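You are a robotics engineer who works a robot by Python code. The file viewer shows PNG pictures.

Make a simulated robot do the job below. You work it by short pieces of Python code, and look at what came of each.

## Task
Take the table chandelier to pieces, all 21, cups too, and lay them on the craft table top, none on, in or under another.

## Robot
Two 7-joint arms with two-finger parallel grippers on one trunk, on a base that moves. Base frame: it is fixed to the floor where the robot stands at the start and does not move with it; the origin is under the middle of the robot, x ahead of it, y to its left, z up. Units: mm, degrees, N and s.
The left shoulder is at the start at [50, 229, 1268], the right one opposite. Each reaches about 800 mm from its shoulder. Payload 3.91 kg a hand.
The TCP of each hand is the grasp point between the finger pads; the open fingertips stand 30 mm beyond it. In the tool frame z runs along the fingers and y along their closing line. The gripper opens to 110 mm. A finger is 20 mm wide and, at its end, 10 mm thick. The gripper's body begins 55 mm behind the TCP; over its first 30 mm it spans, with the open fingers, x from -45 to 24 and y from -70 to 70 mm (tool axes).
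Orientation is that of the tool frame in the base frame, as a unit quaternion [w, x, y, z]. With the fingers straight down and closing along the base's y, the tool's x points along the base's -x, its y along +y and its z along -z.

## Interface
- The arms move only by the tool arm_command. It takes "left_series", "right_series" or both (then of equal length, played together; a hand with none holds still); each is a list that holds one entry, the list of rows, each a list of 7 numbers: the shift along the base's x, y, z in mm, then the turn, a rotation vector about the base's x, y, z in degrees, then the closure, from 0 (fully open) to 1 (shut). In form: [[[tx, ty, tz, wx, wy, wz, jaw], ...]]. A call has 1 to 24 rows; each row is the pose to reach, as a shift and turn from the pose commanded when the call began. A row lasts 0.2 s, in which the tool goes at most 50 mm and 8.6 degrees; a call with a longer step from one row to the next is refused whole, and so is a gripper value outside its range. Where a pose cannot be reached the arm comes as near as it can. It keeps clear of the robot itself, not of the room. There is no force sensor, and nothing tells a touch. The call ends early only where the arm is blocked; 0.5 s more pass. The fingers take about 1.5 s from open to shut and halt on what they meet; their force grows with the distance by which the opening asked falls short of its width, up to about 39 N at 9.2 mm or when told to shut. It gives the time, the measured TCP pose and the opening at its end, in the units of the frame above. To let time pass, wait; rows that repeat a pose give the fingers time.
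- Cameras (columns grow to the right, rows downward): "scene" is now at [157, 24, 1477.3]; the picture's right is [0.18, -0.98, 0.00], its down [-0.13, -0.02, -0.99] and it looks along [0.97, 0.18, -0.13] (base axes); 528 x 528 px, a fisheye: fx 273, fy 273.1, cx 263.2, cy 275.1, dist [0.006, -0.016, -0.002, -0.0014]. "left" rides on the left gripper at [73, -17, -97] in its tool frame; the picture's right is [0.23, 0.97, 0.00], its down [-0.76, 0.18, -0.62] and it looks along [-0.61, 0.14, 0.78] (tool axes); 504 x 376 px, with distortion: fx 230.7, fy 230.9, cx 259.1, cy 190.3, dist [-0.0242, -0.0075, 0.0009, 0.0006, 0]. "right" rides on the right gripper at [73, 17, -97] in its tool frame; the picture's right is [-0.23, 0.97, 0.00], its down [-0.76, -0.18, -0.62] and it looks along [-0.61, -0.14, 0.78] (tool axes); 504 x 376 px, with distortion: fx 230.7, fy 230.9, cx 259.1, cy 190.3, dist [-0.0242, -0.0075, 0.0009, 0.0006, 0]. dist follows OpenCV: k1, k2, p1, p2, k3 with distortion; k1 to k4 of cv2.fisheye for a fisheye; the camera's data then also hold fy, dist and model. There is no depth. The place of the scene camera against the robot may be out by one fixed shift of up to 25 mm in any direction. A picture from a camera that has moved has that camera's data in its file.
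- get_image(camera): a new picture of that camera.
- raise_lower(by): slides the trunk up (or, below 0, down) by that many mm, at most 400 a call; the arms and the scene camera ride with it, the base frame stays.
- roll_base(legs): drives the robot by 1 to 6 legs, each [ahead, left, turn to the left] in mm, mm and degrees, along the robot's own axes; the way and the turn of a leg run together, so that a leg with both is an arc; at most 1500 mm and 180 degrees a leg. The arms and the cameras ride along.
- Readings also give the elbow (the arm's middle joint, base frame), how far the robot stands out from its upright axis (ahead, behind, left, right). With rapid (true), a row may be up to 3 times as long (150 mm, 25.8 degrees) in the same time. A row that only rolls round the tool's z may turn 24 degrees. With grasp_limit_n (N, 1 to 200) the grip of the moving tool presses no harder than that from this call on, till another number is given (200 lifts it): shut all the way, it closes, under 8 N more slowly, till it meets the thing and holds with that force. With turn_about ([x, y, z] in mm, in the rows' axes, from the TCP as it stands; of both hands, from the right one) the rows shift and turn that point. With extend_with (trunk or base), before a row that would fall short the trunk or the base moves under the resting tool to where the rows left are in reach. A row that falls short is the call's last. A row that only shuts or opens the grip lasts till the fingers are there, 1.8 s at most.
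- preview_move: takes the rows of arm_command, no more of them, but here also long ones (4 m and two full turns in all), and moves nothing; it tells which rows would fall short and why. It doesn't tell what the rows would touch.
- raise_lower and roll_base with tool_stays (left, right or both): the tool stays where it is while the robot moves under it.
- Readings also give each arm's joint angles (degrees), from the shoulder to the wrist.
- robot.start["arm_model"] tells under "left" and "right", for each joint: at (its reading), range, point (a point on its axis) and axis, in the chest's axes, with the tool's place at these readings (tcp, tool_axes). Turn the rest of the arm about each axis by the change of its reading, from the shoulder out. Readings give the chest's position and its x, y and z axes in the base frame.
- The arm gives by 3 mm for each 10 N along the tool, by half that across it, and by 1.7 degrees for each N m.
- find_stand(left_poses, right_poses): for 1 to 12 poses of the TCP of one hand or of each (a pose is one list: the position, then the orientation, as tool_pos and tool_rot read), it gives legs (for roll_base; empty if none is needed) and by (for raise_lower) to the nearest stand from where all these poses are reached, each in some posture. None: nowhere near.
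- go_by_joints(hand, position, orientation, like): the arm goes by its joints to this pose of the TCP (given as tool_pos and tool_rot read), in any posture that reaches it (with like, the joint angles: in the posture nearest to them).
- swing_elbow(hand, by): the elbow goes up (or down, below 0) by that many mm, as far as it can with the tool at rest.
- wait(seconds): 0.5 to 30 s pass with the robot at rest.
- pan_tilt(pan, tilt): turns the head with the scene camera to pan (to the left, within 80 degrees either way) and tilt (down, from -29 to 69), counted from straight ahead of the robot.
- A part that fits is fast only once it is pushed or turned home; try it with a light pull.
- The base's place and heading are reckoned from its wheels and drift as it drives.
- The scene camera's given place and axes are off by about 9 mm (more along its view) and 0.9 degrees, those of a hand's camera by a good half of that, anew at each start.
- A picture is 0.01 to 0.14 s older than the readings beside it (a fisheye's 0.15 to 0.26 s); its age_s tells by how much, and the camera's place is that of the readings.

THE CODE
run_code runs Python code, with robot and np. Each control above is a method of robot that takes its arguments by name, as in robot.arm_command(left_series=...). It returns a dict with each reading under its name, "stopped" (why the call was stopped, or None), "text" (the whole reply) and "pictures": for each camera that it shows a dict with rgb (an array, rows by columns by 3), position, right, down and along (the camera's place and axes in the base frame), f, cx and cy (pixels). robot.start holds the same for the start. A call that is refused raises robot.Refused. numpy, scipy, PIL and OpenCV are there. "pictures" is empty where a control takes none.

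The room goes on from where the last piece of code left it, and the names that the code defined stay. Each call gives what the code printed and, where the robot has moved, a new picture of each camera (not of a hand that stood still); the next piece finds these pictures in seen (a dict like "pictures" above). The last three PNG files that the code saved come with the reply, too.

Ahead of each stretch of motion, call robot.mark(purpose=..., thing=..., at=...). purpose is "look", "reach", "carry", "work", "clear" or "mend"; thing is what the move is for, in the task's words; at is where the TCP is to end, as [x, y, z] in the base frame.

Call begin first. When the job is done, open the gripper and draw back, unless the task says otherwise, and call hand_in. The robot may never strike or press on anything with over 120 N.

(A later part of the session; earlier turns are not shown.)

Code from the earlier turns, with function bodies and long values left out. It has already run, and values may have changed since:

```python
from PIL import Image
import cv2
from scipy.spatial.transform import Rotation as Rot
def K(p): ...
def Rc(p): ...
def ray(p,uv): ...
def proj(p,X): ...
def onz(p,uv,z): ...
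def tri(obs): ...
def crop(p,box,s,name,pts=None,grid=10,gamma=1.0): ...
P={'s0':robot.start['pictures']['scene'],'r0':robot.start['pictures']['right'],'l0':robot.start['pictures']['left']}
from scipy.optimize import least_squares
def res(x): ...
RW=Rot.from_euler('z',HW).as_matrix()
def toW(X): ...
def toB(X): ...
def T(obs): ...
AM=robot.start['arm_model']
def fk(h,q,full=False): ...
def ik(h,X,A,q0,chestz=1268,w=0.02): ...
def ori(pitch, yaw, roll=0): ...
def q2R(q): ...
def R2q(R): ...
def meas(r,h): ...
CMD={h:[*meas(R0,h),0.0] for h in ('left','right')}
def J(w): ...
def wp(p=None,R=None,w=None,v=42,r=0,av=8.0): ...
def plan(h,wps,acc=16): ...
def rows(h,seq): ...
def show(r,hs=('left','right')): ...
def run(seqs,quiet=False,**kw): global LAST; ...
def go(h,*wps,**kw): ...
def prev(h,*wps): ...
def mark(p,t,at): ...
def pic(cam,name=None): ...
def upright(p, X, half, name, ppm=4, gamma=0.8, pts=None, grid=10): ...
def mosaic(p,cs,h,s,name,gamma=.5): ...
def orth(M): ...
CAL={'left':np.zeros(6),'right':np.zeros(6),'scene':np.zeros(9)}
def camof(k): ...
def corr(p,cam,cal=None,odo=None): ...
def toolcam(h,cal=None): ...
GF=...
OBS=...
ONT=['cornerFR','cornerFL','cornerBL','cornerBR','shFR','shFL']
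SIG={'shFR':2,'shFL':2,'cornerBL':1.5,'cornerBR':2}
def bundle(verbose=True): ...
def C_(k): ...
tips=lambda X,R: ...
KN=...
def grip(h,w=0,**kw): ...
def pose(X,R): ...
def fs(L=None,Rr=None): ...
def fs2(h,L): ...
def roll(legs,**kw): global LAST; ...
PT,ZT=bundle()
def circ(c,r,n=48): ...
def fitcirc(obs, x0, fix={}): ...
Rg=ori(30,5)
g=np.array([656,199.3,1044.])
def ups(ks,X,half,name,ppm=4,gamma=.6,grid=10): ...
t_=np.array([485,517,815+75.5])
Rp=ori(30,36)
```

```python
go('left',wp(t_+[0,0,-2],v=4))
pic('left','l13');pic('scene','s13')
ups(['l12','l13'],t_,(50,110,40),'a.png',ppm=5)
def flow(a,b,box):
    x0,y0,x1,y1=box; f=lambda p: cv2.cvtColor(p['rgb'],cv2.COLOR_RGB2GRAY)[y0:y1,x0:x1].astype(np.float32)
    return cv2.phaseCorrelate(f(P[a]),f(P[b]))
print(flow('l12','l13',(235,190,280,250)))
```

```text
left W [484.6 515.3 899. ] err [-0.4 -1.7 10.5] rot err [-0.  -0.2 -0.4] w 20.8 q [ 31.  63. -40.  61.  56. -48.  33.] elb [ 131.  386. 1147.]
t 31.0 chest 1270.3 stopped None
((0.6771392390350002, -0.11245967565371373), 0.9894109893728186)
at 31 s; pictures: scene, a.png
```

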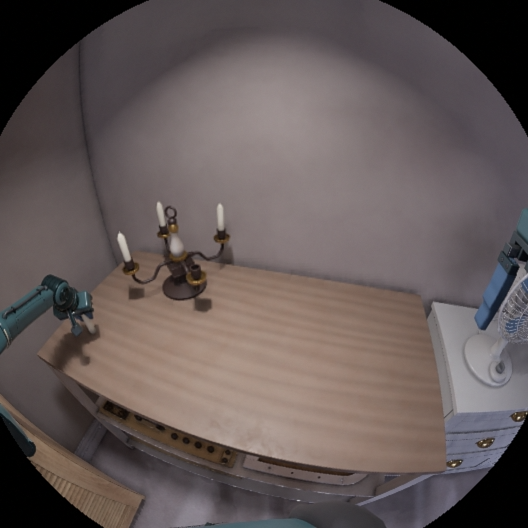

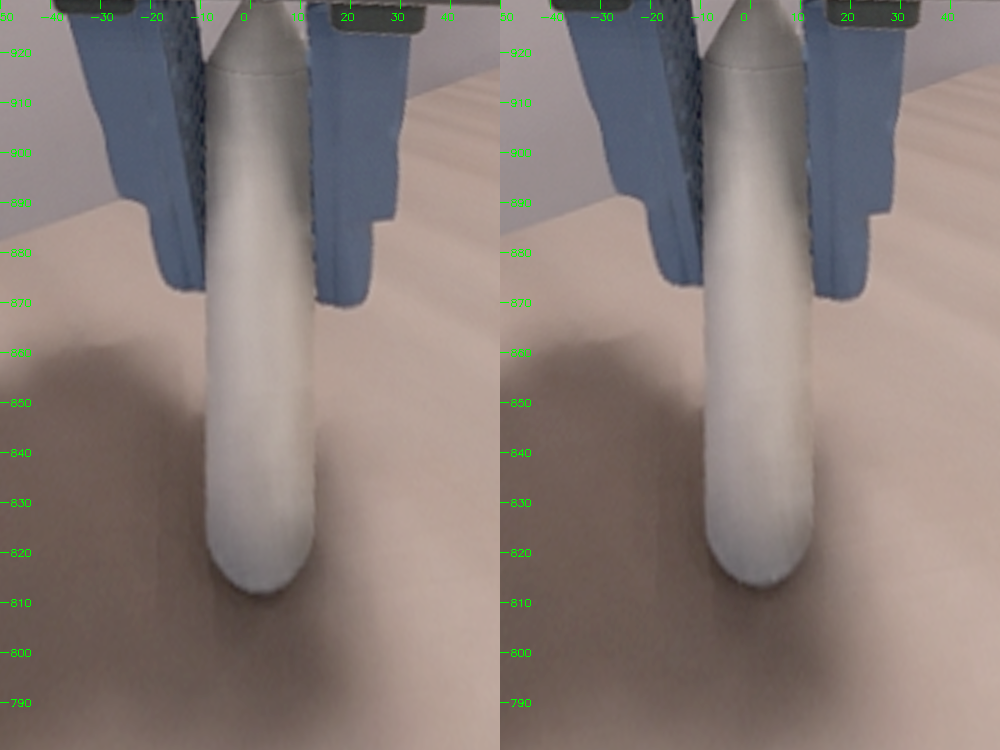

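```python
mark('clear','near right candle',t_+[0,0,80])
go('left',wp(t_+[0,0,7.5],v=6))
grip('left',44)
p0=CMD['left'][0]; Rg=ori(30,5); gc=np.array([656,199.3,985.])
go('left',wp(p0+[-8,-6,80],v=25,w=50))
pic('left','l14')
mark('reach','near right cup',gc-Rg[:,2]*50)
go('left',wp([520,330,1040],ori(30,18),r=80),wp(gc-Rg[:,2]*50,Rg,w=52))
pic('left','l15');pic('scene','s15')
crop(C_('l14'),(200,0,330,140),6,'a.png',gamma=.6)
crop(C_('l15'),(190,20,370,200),6,'b.png',gamma=.6)
crop(C_('s15'),(60,290,120,350),12,'c.png',gamma=.7)
```

```text
left W [482.5 515.9 899.2] err [-2.5 -1.1  1.2] rot err [ 0.1  0.2 -0.3] w 20.8 q [ 31.  64. -40.  62.  56. -48.  33.] elb [ 127.  387. 1148.]
t 31.8 chest 1269.7 stopped None
left W [484.4 516.3 900.1] err [-0.6 -0.7  2.1] rot err [ 0.1  0.2 -0.3] w 43.8 q [ 31.  64. -40.  61.  56. -48.  33.] elb [ 131.  386. 1151.]
t 32.6 chest 1269.9 stopped None
left W [480.7 502.2 973.7] err [ 3.7 -8.8 -4.3] rot err [ 0.2  0.2 -0.5] w 49.3 q [ 31.  72. -37.  74.  59. -56.  37.] elb [ 107.  405. 1188.]
t 34.1 chest 1269.5 stopped stopped in row 4 (left hand): the arm was blocked; the commanded pose is now the measured one
124.1, -89.0, 55.4]
right_elbow: [126.8, -725.0, 1426.5]
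left joints allow a turn about the tool's z of: [210.0, -230.0]
trunk travel left (down, up): [-490.0, 13.0]
robot x, y, heading: [175.3, -228.2, -24.0]
stands out: [530.0, 295.0, 658.0, 549.0]
chest position: [175.3, -232.5, 1269.5]
chest axes: [[0.9127, -0.4086, -0.0022], [0.4086, 0.9127, 0.005], [0.0, -0.0055, 1.0]]
head pan, tilt: [12.0, 36.1]
stopped in row 4 (left hand): the arm was blocked; the commanded pose is now the measured one
Traceback (most recent call last):
  File "code30", line 6, in <module>
    go('left',wp(p0+[-8,-6,80],v=25,w=50))
    ~~^^^^^^^^^^^^^^^^^^^^^^^^^^^^^^^^^^^^
  File "code11", line 54, in go
    def go(h,*wps,**kw): return run({h:plan(h,list(wps))},**kw)
                                ~~~^^^^^^^^^^^^^^^^^^^^^^^^^^^^
  File "code11", line 51, in run
    raise RuntimeError('stopped')
RuntimeError: stopped
at 34 s; pictures: scene, right, left
```

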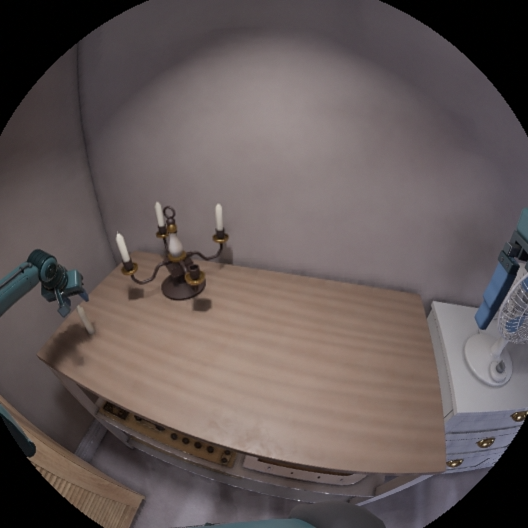

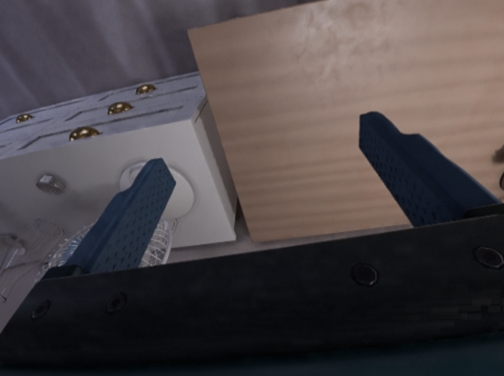

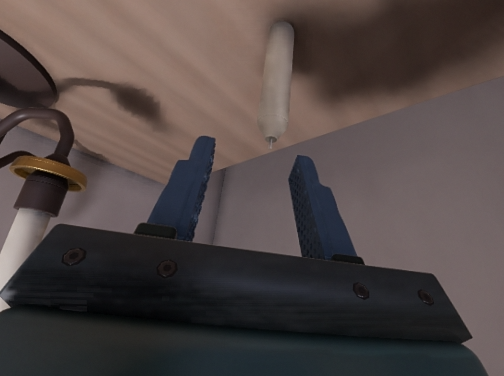

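```python
mark('mend','left elbow away from the folding screen',CMD['left'][0])
LAST=robot.swing_elbow(hand='left',by=-110); show(LAST); print(LAST['stands out'],LAST['chest axes'])
pic('left','l14');pic('scene','s14')
a=P['s8']['rgb'][330:528,0:200];b=P['s14']['rgb'][330:528,0:200]
Image.fromarray(np.hstack([a,b])).resize((1200,594),Image.BICUBIC).save('a.png')
print(flow('s8','s14',(90,460,160,520)),flow('s8','s14',(200,420,270,480)))
```

```text
left W [478.4 500.9 975.5] err [-2.3 -1.3  1.8] rot err [0. 0. 0.] w 49.3 q [ 31.  72. -36.  74.  58. -57.  37.] elb [ 108.  405. 1183.]
right W [ 331.8 -354.  1241.5] err [ 0.6 -6.5 -0.9] rot err [ 0.4 -0.  -0. ] w 110.1 q [-31. 125.  55. 121. 124. -89.  55.] elb [ 147. -587. 1427.]
t 35.0 chest 1269.0 stopped stopped (left hand): the arm was blocked; the commanded pose is now the measured one
[530.0, 295.0, 658.0, 549.0] [[0.9129, -0.4082, -0.0014], [0.4082, 0.9129, 0.0048], [-0.0007, -0.005, 1.0]]
((0.14120466298768974, 0.02902031795733606), 0.8688652045196957) ((-0.0472488537182727, 0.24315162342258745), 1.0032904354510483)
at 35 s; pictures: scene, a.png
```

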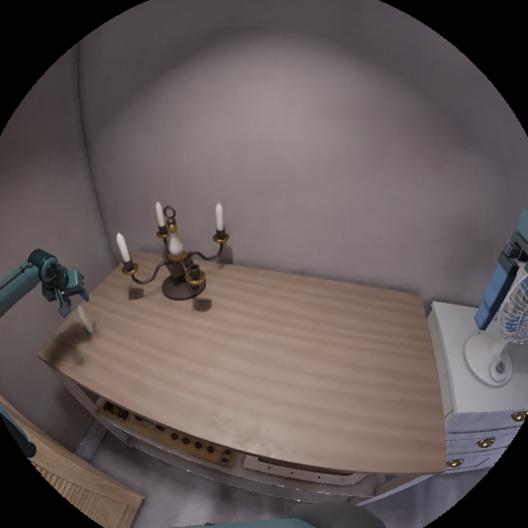

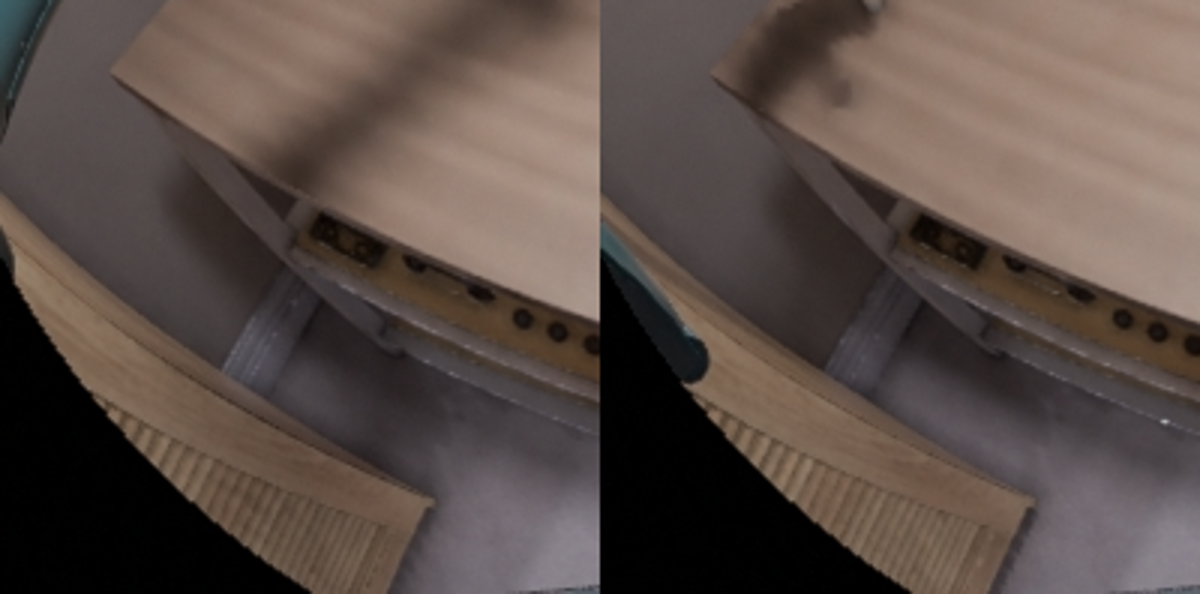

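```python
mark('mend','left elbow away from the folding screen',[530,380,1005])
go('left',wp([530,380,1005],ori(30,24),v=25))
print(LAST['stands out'],LAST['chest axes'])
```

```text
left W [ 529.3  383.3 1005.2] err [-0.7  3.3  0.2] rot err [-0.3  0.2  0.2] w 49.3 q [ 39.  63. -37.  85.  51. -69.  39.] elb [ 147.  386. 1161.]
t 36.7 chest 1268.4 stopped None
[575.0, 295.0, 566.0, 544.0] [[0.9129, -0.4083, 0.0001], [0.4083, 0.9129, 0.0001], [-0.0001, -0.0001, 1.0]]
at 37 s; pictures: scene, right, left
```

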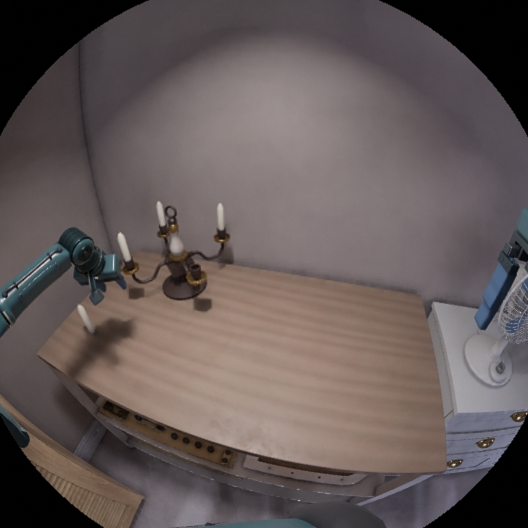

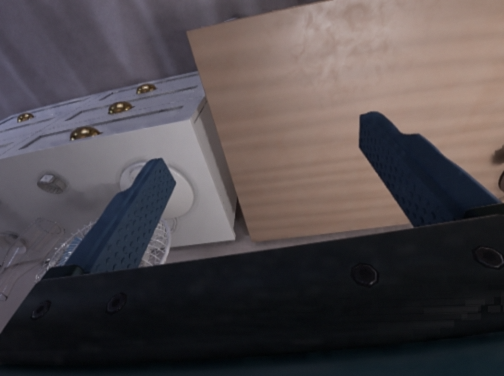

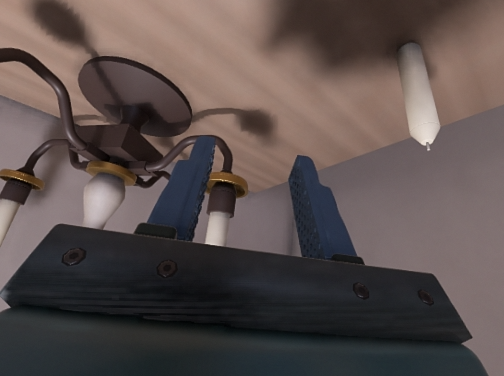

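```python
pic('left','l15');pic('scene','s15')
mark('mend','room between the left elbow and the folding screen',[526,318,1005])
roll([[-4,-62,0]])
Rg=ori(30,10); gc=np.array([656,199.3,985.])
mark('reach','near right cup',gc-Rg[:,2]*50)
go('left',wp(gc-Rg[:,2]*50,Rg,w=52))
pic('left','l16');pic('scene','s16')
crop(C_('l14'),(220,0,340,160),6,'a.png',gamma=.6)
crop(C_('l16'),(190,20,370,200),6,'b.png',gamma=.6)
crop(C_('l15'),(370,20,470,170),6,'c.png',gamma=.6)
```

```text
left W [ 524.9  323.6 1004.1] err [0. 0. 0.] rot err [-0.2  0.   0.3] w 49.3 q [ 39.  63. -37.  85.  51. -69.  39.] elb [ 143.  327. 1165.]
right W [ 326.8 -411.1 1243.5] err [0.3 0.1 0.6] rot err [0.  0.  0.1] w 110.1 q [-31. 125.  55. 121. 124. -89.  55.] elb [ 143. -649. 1425.]
t 38.0 chest 1268.0 stopped None
base W [ -16.1 -177.2    0. ] -24.0
left W [ 630.4  192.8 1029.3] err [-1.  -2.2  1. ] rot err [-0.1  0.3  0.3] w 52.2 q [ 57.  40. -44.  69.  45. -74.  27.] elb [ 247.  240. 1147.]
t 39.7 chest 1268.6 stopped None
at 40 s; pictures: scene, right, left, a.png, b.png, c.png
```

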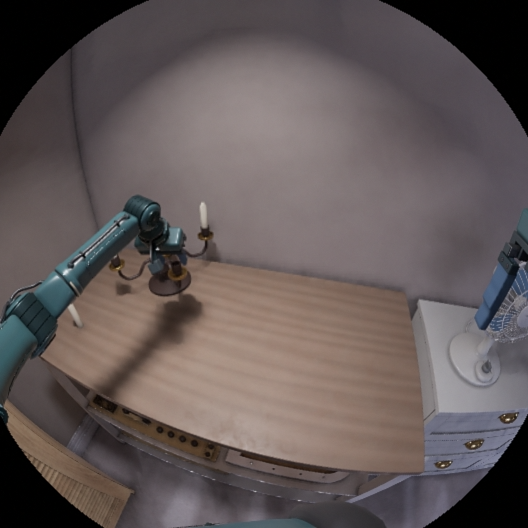

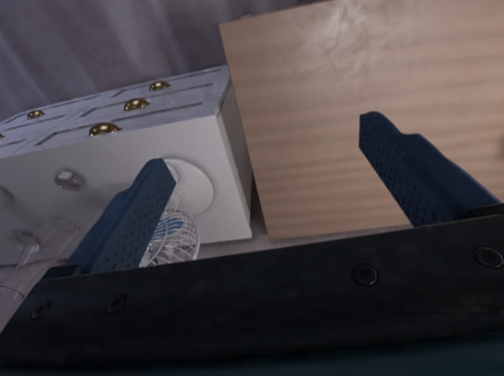

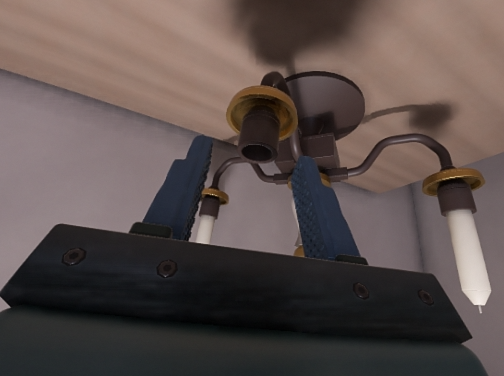

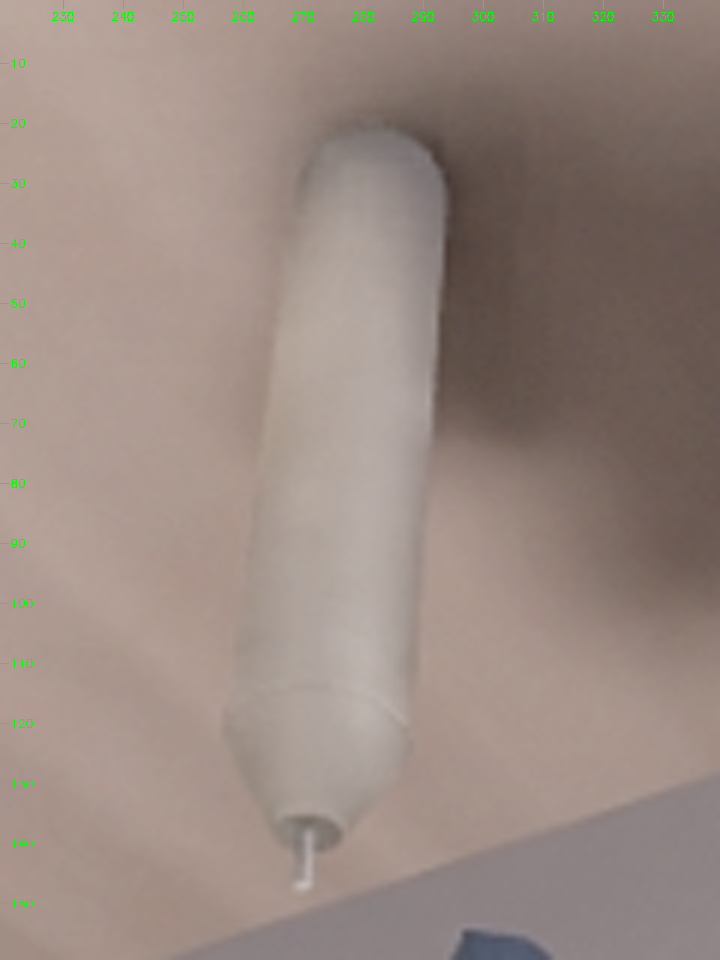

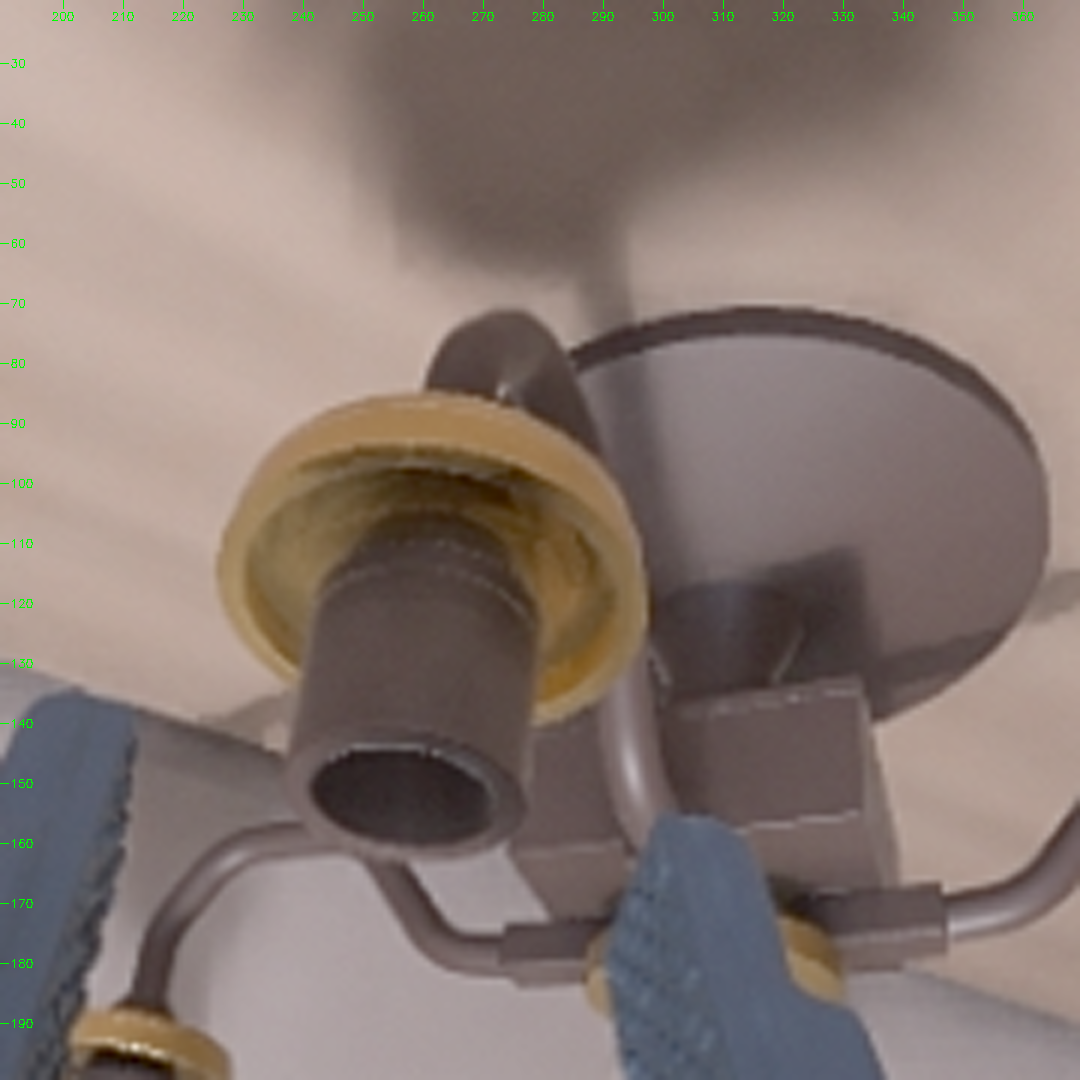

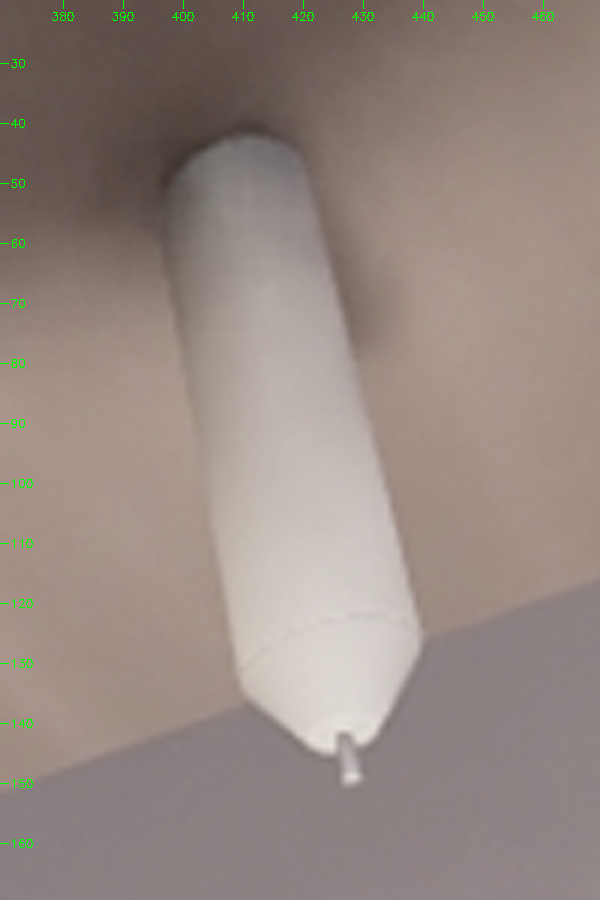

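```python
OBS['hubNt'].append(('l16',(333,155)));OBS['hubNb'].append(('l16',(332.5,132.5)));OBS['hubRt'].append(('l16',(275,161.5)))
OBS['c1tip']=[('l14',(271,138.2)),('l15',(426.5,142.2))]
OBS['cupFR']=[('l16',(256.8,151.8)),('l8',(271.2,31.5))]; SIG['cupFR']=1.2
OBS['FL'].append(('l16',(477.7,302.3)))
def stand(k): i=int(''.join(ch for ch in k if ch.isdigit())); return 0 if i<2 else 1 if i<8 else 2 if i<16 else 3
def bundle(verbose=True,zprior=(822,2)):
    names=list(OBS); X0=[tri([(C_(k),uv) for k,uv in OBS[n]])[0] for n in names]
    x0=np.r_[CAL['left'],CAL['right'],CAL['scene'],np.zeros(9), 24,25,45,-65,30,9.5,55.1, 820,np.ravel(X0)]
    def f(x):
        cal={'left':x[:6],'right':x[6:12],'scene':x[12:21]}; od=x[21:30].reshape(3,3); xs,y1,y2,zs,zt,xw,yw=x[30:37]; zT=x[37]; X=x[38:].reshape(-1,3); o=[]
        o+=list(x[:6]/[4,4,7,.5,.5,.5])+list(x[6:12]/[4,4,7,.5,.5,.5])+list(x[12:21]/[6,6,10,.8,.8,.8,12,12,12])
        o+=list((od[0]-od[1])/[4,4,.4])+list((od[1]-od[2])/[2,2,.15])+list(od[2]/[1.5,1.5,.1])
        o+=[(xs-24)/3,(zt-30)/.7,(xw-10)/.5,(yw-55.1)/.4,(zT-zprior[0])/zprior[1]]
        for h in('left','right'):
            q=toolcam(h,cal); g=GF[h]
            pts=[[xw,-yw,zt],[-xw,-yw,zt],[xw,yw,zt],[-xw,yw,zt],[xs,-y2,zs],[xs,-y1,zs],[xs,y1,zs],[xs,y2,zs]]
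            o+=list((proj(q,pts)-np.array([g['A'],g['B'],g['C'],g['D'],*g['s']])).ravel()/.5)
            for sy,e in zip((-1,1),g['e']):
                d=ray(q,e); a=np.array([-xw,sy*yw,0])-q['position']; nn=np.cross(a,[0,0,1]); o.append(230*d@nn/np.linalg.norm(nn)/1.0)
        C={}
        def cam(k):
            if k not in C: C[k]=corr(P[k],camof(k),cal,od[stand(k)] if stand(k)<3 else None)
            return C[k]
        for i,n_ in enumerate(names):
            for k,uv in OBS[n_]:
                q=cam(k); sg=np.hypot(SIG.get(n_,.6),230*1.0/np.linalg.norm(X0[i]-q['position']))
                o+=list((proj(q,X[i])-uv)/sg)
            if n_ in ONT: o.append((X[i][2]-zT)/.5)
        for k,Xw,uv in KN: o+=list((proj(corr(P[k],camof(k),cal),toB(Xw))-uv)/1.)
        return np.array(o)
    s=least_squares(f,x0,loss='soft_l1',f_scale=2,x_scale='jac',max_nfev=30); x=s.x
    sd=np.sqrt(np.diag(np.linalg.inv(s.jac.T@s.jac)))
    CAL.update({'left':x[:6],'right':x[6:12],'scene':x[12:21]})
    out={n_:toW(x[38+3*i:41+3*i]) for i,n_ in enumerate(names)}
    if verbose:
        with np.printoptions(precision=2): print(CAL,'\nodo',x[21:30],'grip',x[30:37],'table',x[37],sd[37],'cost',s.cost,len(s.fun))
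        for i,n_ in enumerate(names): print(n_,out[n_],sd[38+3*i:41+3*i])
        print('big',[(i,round(v,1)) for i,v in enumerate(s.fun) if abs(v)>2.5])
    return out,x[37]
PT,ZT=bundle()
cc=PT['cupFR']
pts=np.vstack([circ(cc,14.3),circ(cc+[0,0,-30],27.5),circ(cc+[0,0,-39],27),circ([772,316,ZT],79)])
crop(C_('l16'),(190,20,370,200),6,'b.png',gamma=.6,pts=proj(C_('l16'),toB(pts)))
```

```text
{'left': array([ 2.37, -2.66,  1.36, -0.65,  0.39,  0.4 ]), 'right': array([ 0.51,  0.94, 14.57, -0.32, -0.11,  0.03]), 'scene': array([  2.86,   1.87,  10.27,  -0.75,   0.13,  -0.22,  -3.85,  -1.88, -19.1 ])} 
odo [-0.12 -4.68  0.28 -1.24 -0.3  -0.04  0.65 -0.05  0.01] grip [ 23.38  25.15  45.81 -64.13  29.31   9.45  55.57] table 820.0930456763639 1.945765516715878 cost 25.826953074993124 227
ring [ 769.   314.3 1090.2] [4.2 1.7 1.5]
BL [ 885.1  430.3 1074.7] [7.2 1.9 2.4]
BR [ 885.   203.1 1075.4] [3.1 2.  1.4]
FR [ 656.3  199.1 1076.3] [4.7 1.4 3.6]
ball [ 769.8  314.7 1039.4] [4.  1.5 2. ]
cornerFR [ 270.3 -471.4  820. ] [2.4 2.4 2. ]
cornerFL [328.6 672.  820.1] [3.6 3.2 2. ]
cornerBL [942.2 644.8 820.1] [5.3 2.9 2. ]
cornerBR [ 884.7 -505.1  820.1] [7.7 8.5 2. ]
shFR [693.2 216.8 820.1] [5.3 3.1 2. ]
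shFL [687.9 475.  820.1] [4.3 2.9 2. ]
FL [ 656.5  425.5 1072.7] [2.3 1.7 1.1]
hubNt [718.6 315.  922.6] [3.1 1.1 2.4]
hubNb [718.  314.2 890.7] [3.1 1.1 2.7]
hubRt [771.6 262.1 923.6] [3.6 1.1 2.6]
hubLt [772.5 369.  921.2] [4.4 1.5 3.3]
c1tip [489.8 522.4 926.9] [2.7 2.1 2.2]
cupFR [659.3 200.7 987.8] [3.6 1.2 3.2]
big []
at 40 s; pictures: b.png
```

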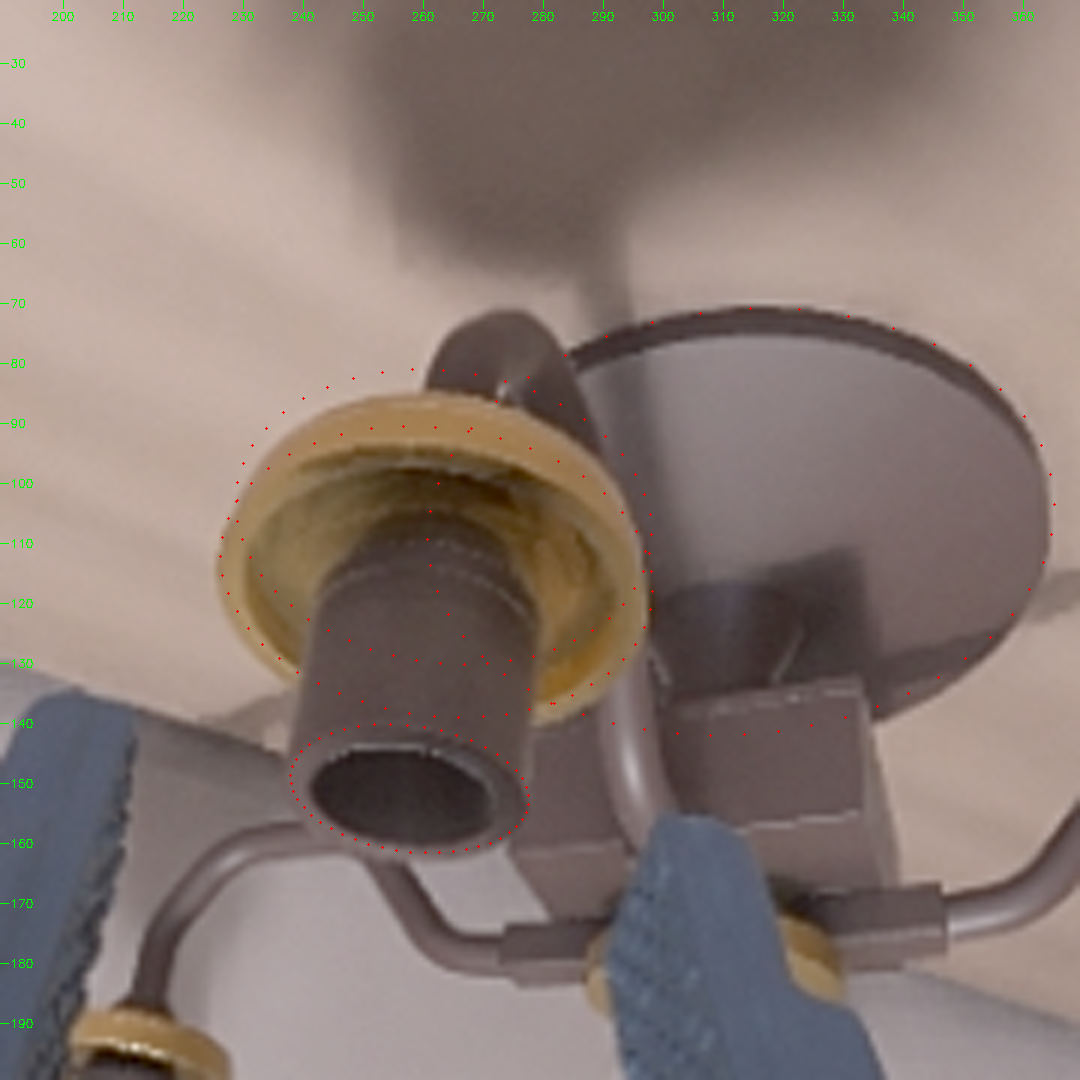

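```python
Rg=ori(30,10); cc=np.array([658.5,200.9,988.]); g=cc+[0,0,-9.5]-Rg[:,2]*21.5
mark('reach','near right cup',g)
go('left',wp(g,Rg,w=46,v=16))
grip('left',0,grasp_limit_n=25)
pic('left','l17')
mark('work','near right cup',g+[0,0,7])
go('left',wp(g+[0,0,7],v=4))
pic('left','l18')
ups(['l17','l18'],cc,(45,70,40),'a.png',ppm=6)
```

```text
left W [646.1 199.1 998.2] err [-1.8  0.1  1.1] rot err [-0.2  0.3  0.3] w 46.4 q [ 57.  36. -44.  61.  44. -69.  23.] elb [ 258.  228. 1141.]
t 40.8 chest 1268.6 stopped None
left W [646.2 199.5 997.9] err [-1.7  0.5  0.8] rot err [-0.   0.4  0.4] w 29.0 q [ 57.  36. -44.  61.  44. -69.  24.] elb [ 260.  227. 1139.]
t 41.9 chest 1268.6 stopped None
left W [647.  200.8 999.9] err [-1.   1.8 -4.2] rot err [-0.2  0.5  0.3] w 29.1 q [ 57.  36. -44.  61.  44. -70.  23.] elb [ 257.  224. 1142.]
t 42.8 chest 1269.5 stopped None
at 43 s; pictures: scene, left, a.png
```

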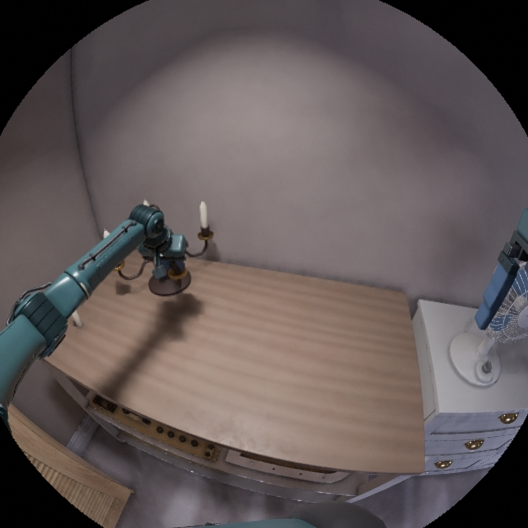

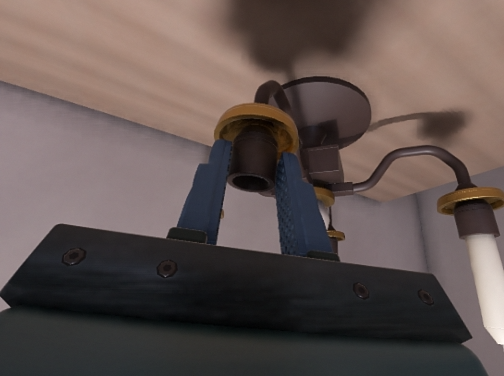

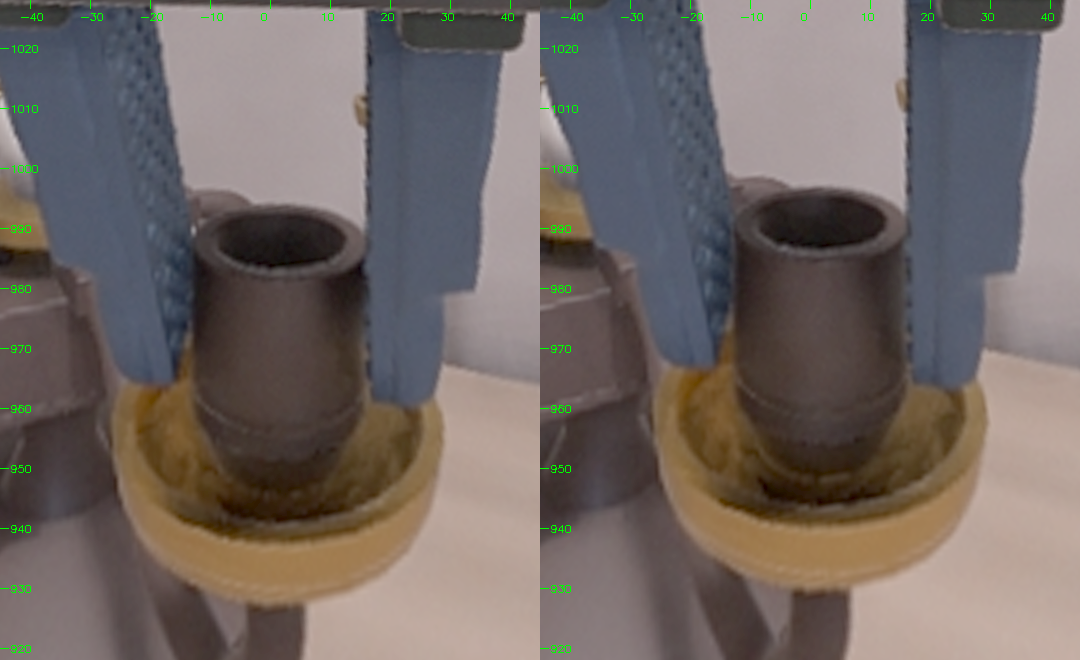

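```python
def lk(a,b,pts,win=15):
    f=lambda k: cv2.GaussianBlur(cv2.cvtColor(P[k]['rgb'],cv2.COLOR_RGB2GRAY),(0,0),.8)
    p=np.array(pts,np.float32).reshape(-1,1,2); A=f(a);B=f(b); B=np.clip(B*(A.mean()/B.mean()),0,255).astype(np.uint8)
    q,st,e=cv2.calcOpticalFlowPyrLK(A,B,p,None,winSize=(win,win),maxLevel=2); return (q-p).reshape(-1,2)
pts={'cup':(252,182),'pan':(218,125),'hub':(338,147),'footL':(360,95),'footN':(300,78),'FLpan':(440,200),'tablecorner':(383,199),'shadow':(440,125),'screw':(167,268)}
with np.printoptions(precision=2):
    for k,v in zip(pts,lk('l17','l18',list(pts.values()))): print(k,v)
print(LAST['text'])
```

```text
cup [-0.67  0.  ]
pan [-0.25 -0.34]
hub [-0.22 -0.85]
footL [-0.72 -1.46]
footN [ 0.7  -1.68]
FLpan [-0.6  -2.43]
tablecorner [-0.5   0.09]
shadow [-0.06 -1.27]
screw [-0.06  0.02]
time: 42.8
left_tool_pos: [904.3, -209.0, 999.9]
left_tool_rot: [0.252, 0.115, 0.96, -0.031]
left_width: 29.1
left_joint angles: [57.3, 36.5, -44.0, 60.8, 44.1, -69.8, 23.2]
left_elbow: [557.5, -29.0, 1142.2]
right_tool_pos: [363.7, -637.4, 1243.1]
right_tool_rot: [-0.001, 0.208, 0.978, 0.0]
right_width: 110.1
right_joint angles: [-31.2, 125.0, 54.9, 120.8, 124.2, -89.1, 55.4]
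right_elbow: [97.9, -780.6, 1424.5]
left joints allow a turn about the tool's z of: [200.0, -200.0]
trunk travel left (down, up): [-489.0, 14.0]
robot x, y, heading: [144.7, -284.9, -24.0]
stands out: [690.0, 295.0, 474.0, 543.0]
chest position: [146.4, -283.6, 1269.5]
chest axes: [[0.9134, -0.4071, -0.001], [0.4071, 0.9134, -0.0008], [0.0013, 0.0003, 1.0]]
head pan, tilt: [12.0, 36.1]
at 43 s; pictures: none, as the robot has not moved
```

```python
def chest(r=None): r=r or LAST; c=toW(r['chest position']); return c,RW.T@np.array(r['chest axes']).T
def sim(h,seq,q=None,wts=None,r=None):
    c,A=chest(r); q=np.array(q if q is not None else LAST[h+'_joint angles'],float); out=[]; lo,hi=np.array(AM[h]['range']).T
    for X,R,_ in seq:
        Xc=A.T@(X-c); Rc_=A.T@R
        for it in range(30):
            x,a,pts,ax=fk(h,q,True); e=np.r_[Xc-x,200*Rot.from_matrix(Rc_@a.T).as_rotvec()]
            if np.linalg.norm(e)<.2: break
            Jm=np.vstack([np.cross(ax,x-pts).T,200*ax.T]); w=np.ones(7) if wts is None else np.array(wts)
            e=e*min(1,15/np.linalg.norm(e))
            dq=w*(Jm.T@np.linalg.solve((Jm*w)@Jm.T+25*np.eye(6),e)); q=np.clip(q+np.degrees(dq),lo,hi)
        x,a,pts,ax=fk(h,q,True); out.append((q.copy(),pts@A.T+c,np.linalg.norm(Xc-x)))
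    return out
def simp(h,*wps,q=None,every=2):
    seq=plan(h,list(wps)); o=sim(h,seq,q)
    for i in list(range(0,len(o)-1,every))+[len(o)-1]: print(seq[i][0].round(),'q',o[i][0].round(),'elb',o[i][1][3].round(),'wr',o[i][1][5].round(),'e',round(o[i][2],1))
    return o
sv=list(CMD['left']); CMD['left']=[np.array([525,324,1004.]),ori(30,24),0.5]
simp('left',wp([631,195,1028],ori(30,10)),q=[39,63,-37,85,51,-69,39],every=9)
CMD['left']=sv
print('drag'); simp('left',wp([330,-230,1003],v=25));
```

```text
[ 535.  312. 1006.] q [ 40.  61. -38.  85.  50. -69.  37.] elb [ 150.  320. 1158.] wr [ 447.  275. 1171.] e 0.0
[ 631.  195. 1028.] q [ 57.  41. -44.  70.  45. -74.  27.] elb [ 248.  244. 1147.] wr [ 537.  178. 1193.] e 0.0
drag
[ 639.  187. 1004.] q [ 56.  38. -44.  66.  43. -71.  26.] elb [ 253.  231. 1138.] wr [ 546.  171. 1169.] e 0.0
[ 611.  149. 1004.] q [ 52.  39. -45.  78.  41. -75.  35.] elb [ 239.  239. 1126.] wr [ 517.  132. 1169.] e 0.1
[ 582.  110. 1004.] q [ 49.  40. -46.  88.  38. -80.  43.] elb [ 231.  240. 1116.] wr [ 488.   94. 1168.] e 0.1
[ 553.   72. 1004.] q [ 47.  39. -47.  96.  35. -84.  49.] elb [ 227.  235. 1107.] wr [ 460.   55. 1168.] e 0.1
[ 525.   33. 1004.] q [ 45.  37. -49. 103.  32. -89.  56.] elb [ 227.  226. 1097.] wr [ 431.   16. 1168.] e 0.1
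[ 496.   -6. 1004.] q [ 44.  33. -52. 109.  29. -95.  61.] elb [ 231.  210. 1086.] wr [ 402.  -22. 1168.] e 0.1
[ 467.  -44. 1003.] q [  44.   29.  -55.  113.   25. -100.   66.] elb [ 236.  189. 1075.] wr [ 374.  -61. 1168.] e 0.1
[ 439.  -83. 1003.] q [  43.   24.  -58.  115.   22. -105.   71.] elb [ 241.  162. 1064.] wr [ 345. -100. 1168.] e 0.1
[ 410. -122. 1003.] q [  43.   18.  -62.  116.   18. -110.   76.] elb [ 245.  131. 1054.] wr [ 317. -138. 1168.] e 0.1
[ 381. -161. 1003.] q [  42.   11.  -66.  116.   15. -115.   80.] elb [ 247.   95. 1046.] wr [ 288. -177. 1168.] e 0.1
[ 353. -199. 1003.] q [  49.    6.  -76.  114.   21. -115.   92.] elb [ 272.   68. 1068.] wr [ 259. -216. 1168.] e 4.6
[ 330. -230. 1003.] q [  57.    1.  -85.  112.   29. -115.  104.] elb [ 295.   40. 1100.] wr [ 236. -247. 1168.] e 1.0
at 43 s; pictures: none, as the robot has not moved
```

```python
def swing_sim(h,by,q=None):
    q=np.array(q if q is not None else LAST[h+'_joint angles'],float); lo,hi=np.array(AM[h]['range']).T
    X,R,pts,ax=fk(h,q,True); z0=pts[3][2]
    for it in range(600):
        x,a,pts,ax=fk(h,q,True); Jm=np.vstack([np.cross(ax,x-pts).T,200*ax.T]); nv=np.linalg.svd(Jm)[2][-1]
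        dz=(np.cross(ax[:3],pts[3]-pts[:3])[:,2]*nv[:3]).sum()
        if (pts[3][2]-z0-by)*np.sign(by)>=0 or abs(dz)<5: break
        e=np.r_[X-x,200*Rot.from_matrix(R@a.T).as_rotvec()]
        q=np.clip(q+np.degrees(nv*np.sign(dz*by)*.01+np.linalg.pinv(Jm)@e),lo,hi)
    return q
def segd(a,b,c,d,n=25):
    A=np.linspace(a,b,n);B=np.linspace(c,d,n); return np.linalg.norm(A[:,None]-B[None],axis=2).min()
for by in (100,150,200):
    q=swing_sim('left',by); print(by,q.round())
    seq=plan('left',[wp([330,-225,1003],v=25)]); o=sim('left',seq,q)
    for (X,_,_),(qq,pts,e) in list(zip(seq,o))[::4]+[(seq[-1],o[-1])]:
        FL=X+[-5,226,0]; 
        print(X.round(),qq.round(),pts[3].round(),round(e,1),'d',round(segd(pts[3],pts[5],[FL[0],FL[1],960],[FL[0],FL[1],1082])),round(segd(pts[1],pts[3],[FL[0],FL[1],960],[FL[0],FL[1],1082])))
```

```text
100 [  85.   43. -101.   61.   77.  -50.   36.]
[ 639.  187. 1004.] [  86.   45. -102.   66.   73.  -50.   41.] [ 268.  257. 1246.] 0.0 d 272 430
[ 579.  107. 1004.] [  87.   47. -105.   89.   60.  -57.   64.] [ 259.  269. 1254.] 0.1 d 267 365
[ 519.   27. 1004.] [  87.   44. -105.  104.   53.  -67.   82.] [ 271.  255. 1252.] 0.1 d 241 297
[ 459.  -53. 1003.] [  86.   35. -105.  114.   49.  -78.   98.] [ 300.  214. 1244.] 0.1 d 197 228
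[ 399. -133. 1003.] [  83.   21. -103.  117.   49.  -89.  111.] [ 330.  144. 1230.] 0.1 d 152 169
[ 339. -213. 1003.] [  80.    4. -102.  114.   50.  -99.  122.] [ 340.   53. 1211.] 0.1 d 122 135
[ 330. -225. 1003.] [  79.    1. -102.  113.   51. -100.  123.] [ 339.   38. 1208.] 0.0 d 120 132
150 [  98.   38. -130.   61.   96.  -38.   37.]
[ 639.  187. 1004.] [ 101.   39. -132.   66.   91.  -37.   43.] [ 284.  236. 1302.] 0.0 d 272 449
[ 579.  107. 1004.] [ 108.   38. -138.   89.   72.  -40.   74.] [ 279.  234. 1335.] 0.1 d 272 400
[ 519.   27. 1004.] [ 110.   33. -136.  104.   61.  -49.   96.] [ 291.  213. 1346.] 0.1 d 262 348
[ 459.  -53. 1003.] [ 108.   24. -131.  114.   58.  -60.  112.] [ 314.  167. 1347.] 0.1 d 242 300
[ 399. -133. 1003.] [ 105.   11. -125.  117.   60.  -70.  126.] [ 335.   96. 1339.] 0.1 d 222 264
[ 339. -213. 1003.] [ 102.   -5. -118.  114.   65.  -78.  135.] [ 338.   11. 1324.] 0.2 d 207 237
[ 330. -225. 1003.] [ 101.   -7. -117.  113.   66.  -79.  136.] [ 336.   -3. 1321.] 0.0 d 205 234
200 [ 105.   32. -147.   61.  112.  -30.   34.]
[ 639.  187. 1004.] [ 106.   33. -147.   66.  104.  -30.   42.] [ 294.  215. 1328.] 0.2 d 272 464
[ 579.  107. 1004.] [ 113.   33. -147.   89.   76.  -34.   77.] [ 286.  214. 1357.] 0.1 d 272 415
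[ 519.   27. 1004.] [ 115.   28. -144.  104.   63.  -43.  100.] [ 295.  190. 1371.] 0.1 d 268 368
[ 459.  -53. 1003.] [ 113.   19. -138.  114.   60.  -54.  117.] [ 313.  144. 1373.] 0.1 d 254 325
[ 399. -133. 1003.] [ 111.    7. -130.  117.   63.  -64.  129.] [ 329.   75. 1367.] 0.1 d 238 291
[ 339. -213. 1003.] [ 108.   -8. -122.  114.   69.  -72.  138.] [ 328.   -7. 1352.] 0.2 d 226 262
[ 330. -225. 1003.] [ 107.  -10. -121.  113.   70.  -73.  138.] [ 326.  -19. 1349.] 0.0 d 224 257
at 43 s; pictures: none, as the robot has not moved
```

```python
mark('carry','table chandelier, drawn into reach by its cup',[330,-225,1003])
LAST=robot.swing_elbow(hand='left',by=130); show(LAST,['left'])
pic('left','l19');pic('scene','s19')
p0=CMD['left'][0].copy(); u=np.array([-.66,-.75,0]); 
go('left',wp(p0+u*14+[0,0,-1],v=5),grasp_limit_n=200)
pic('left','l20');pic('scene','s20')
with np.printoptions(precision=2):
    for k,v in zip(pts if isinstance(pts,dict) else ['cup','pan','hub','footL','FLpan','corner'],lk('l19','l20',[(252,182),(218,125),(338,147),(360,95),(440,200),(383,199)])): print(k,v)
    print(lk('s19','s20',[(204,207),(205,234),(170,290),(117,264)],9))
```

```text
left W [ 647.   200.7 1000.1] err [-0.9  1.7 -4. ] rot err [-0.1  0.5  0.2] w 29.1 q [  93.   41. -118.   61.   87.  -43.   38.] elb [ 279.  244. 1274.]
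t 44.8 chest 1269.4 stopped None
left W [640.7 194.1 998. ] err [ 2.   5.5 -5.1] rot err [ 0.5 -0.1  0.4] w 29.0 q [  94.   42. -120.   65.   83.  -43.   42.] elb [ 278.  248. 1277.]
t 45.8 chest 1268.7 stopped None
cup [0.66 0.03]
pan [-0.27  0.6 ]
hub [-1.19 -0.47]
footL [-0.81  0.32]
FLpan [-1.73  0.45]
corner [-1.91 -0.84]
[[ 0.78  0.55]
 [ 0.31 -0.02]
 [ 0.12  0.62]
 [-0.17  0.93]]
at 46 s; pictures: scene, left
```

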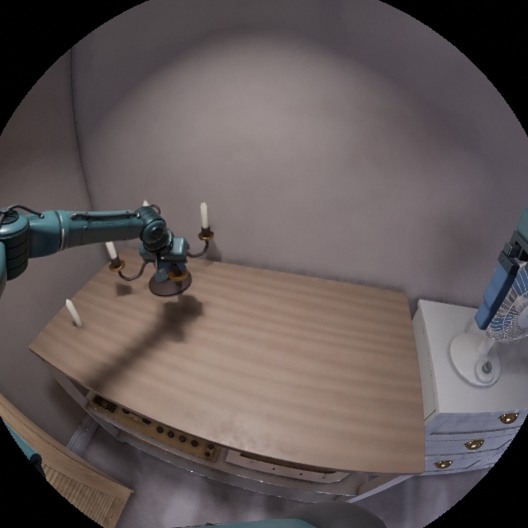

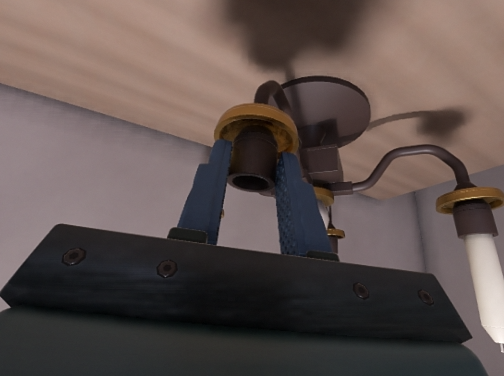

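```python
pe=np.array([332,-222,1003.]); p0=CMD['left'][0].copy(); u=(pe-p0)/np.linalg.norm(pe-p0)
run({'left':plan('left',[wp(p0+u*130,v=13)],acc=4)})
pic('left','l21');pic('scene','s21')
crop(C_('s21'),(90,190,260,340),6,'a.png',gamma=.7)
```

```text
left W [563.7  89.1 998.6] err [ 2.8  4.7 -4.5] rot err [ 0.6 -0.1  0.9] w 28.7 q [ 100.   42. -124.   93.   63.  -51.   76.] elb [ 272.  249. 1301.]
t 48.7 chest 1271.3 stopped None
at 49 s; pictures: scene, left, a.png
```

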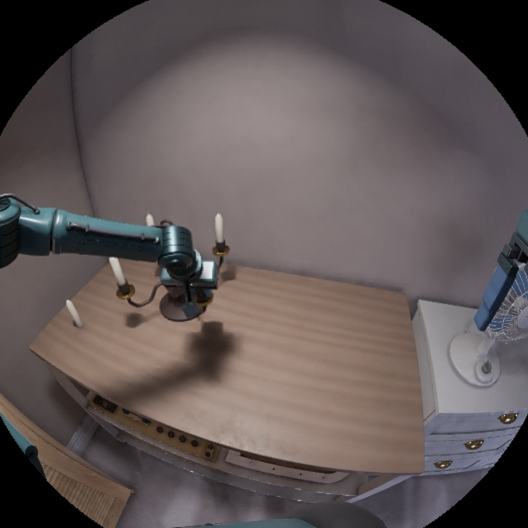

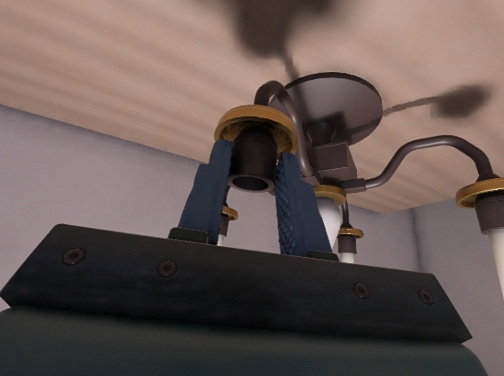

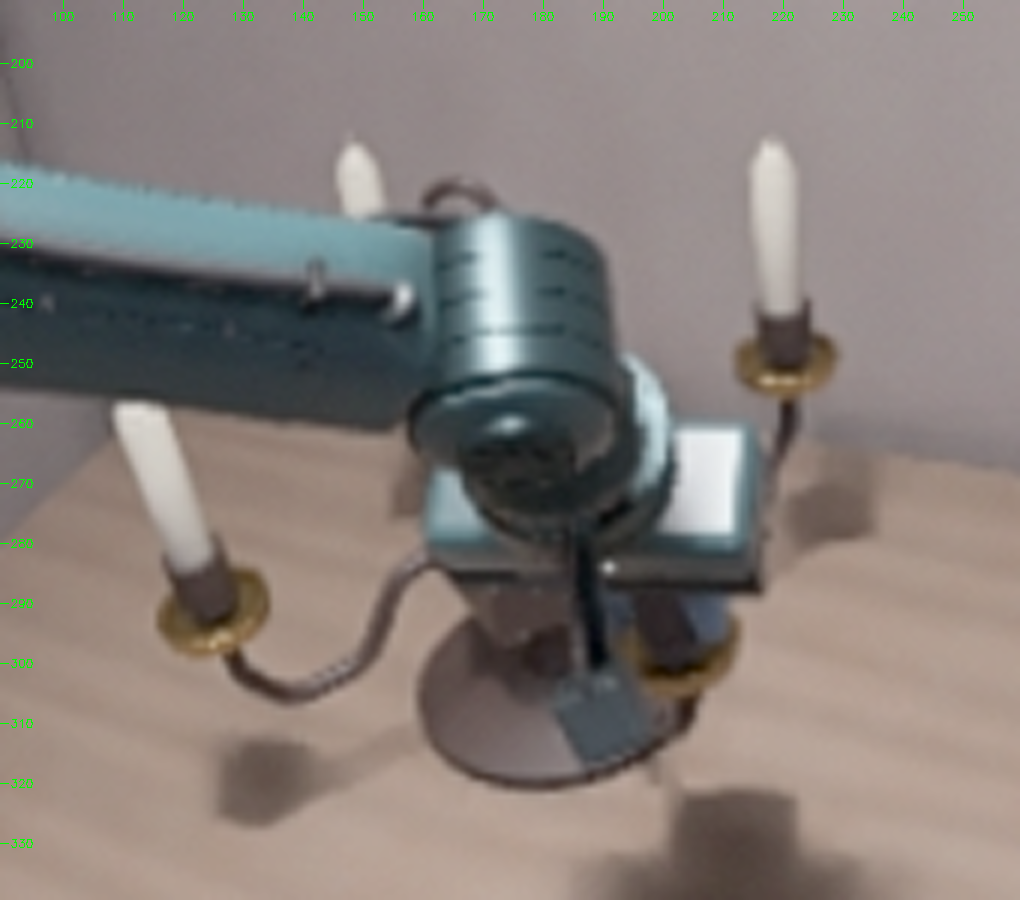

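```python
pe=np.array([332,-222,1001.])
run({'left':plan('left',[wp(pe,v=19)],acc=4)})
pic('left','l22');pic('scene','s22')
```

```text
left W [ 336.6 -217.2  998.7] err [ 4.6  4.8 -2.3] rot err [ 0.9 -0.4  1.1] w 28.4 q [  92.   -2. -112.  112.   60.  -89.  131.] elb [ 342.   23. 1271.]
t 54.5 chest 1268.3 stopped None
at 55 s; pictures: scene, left
```

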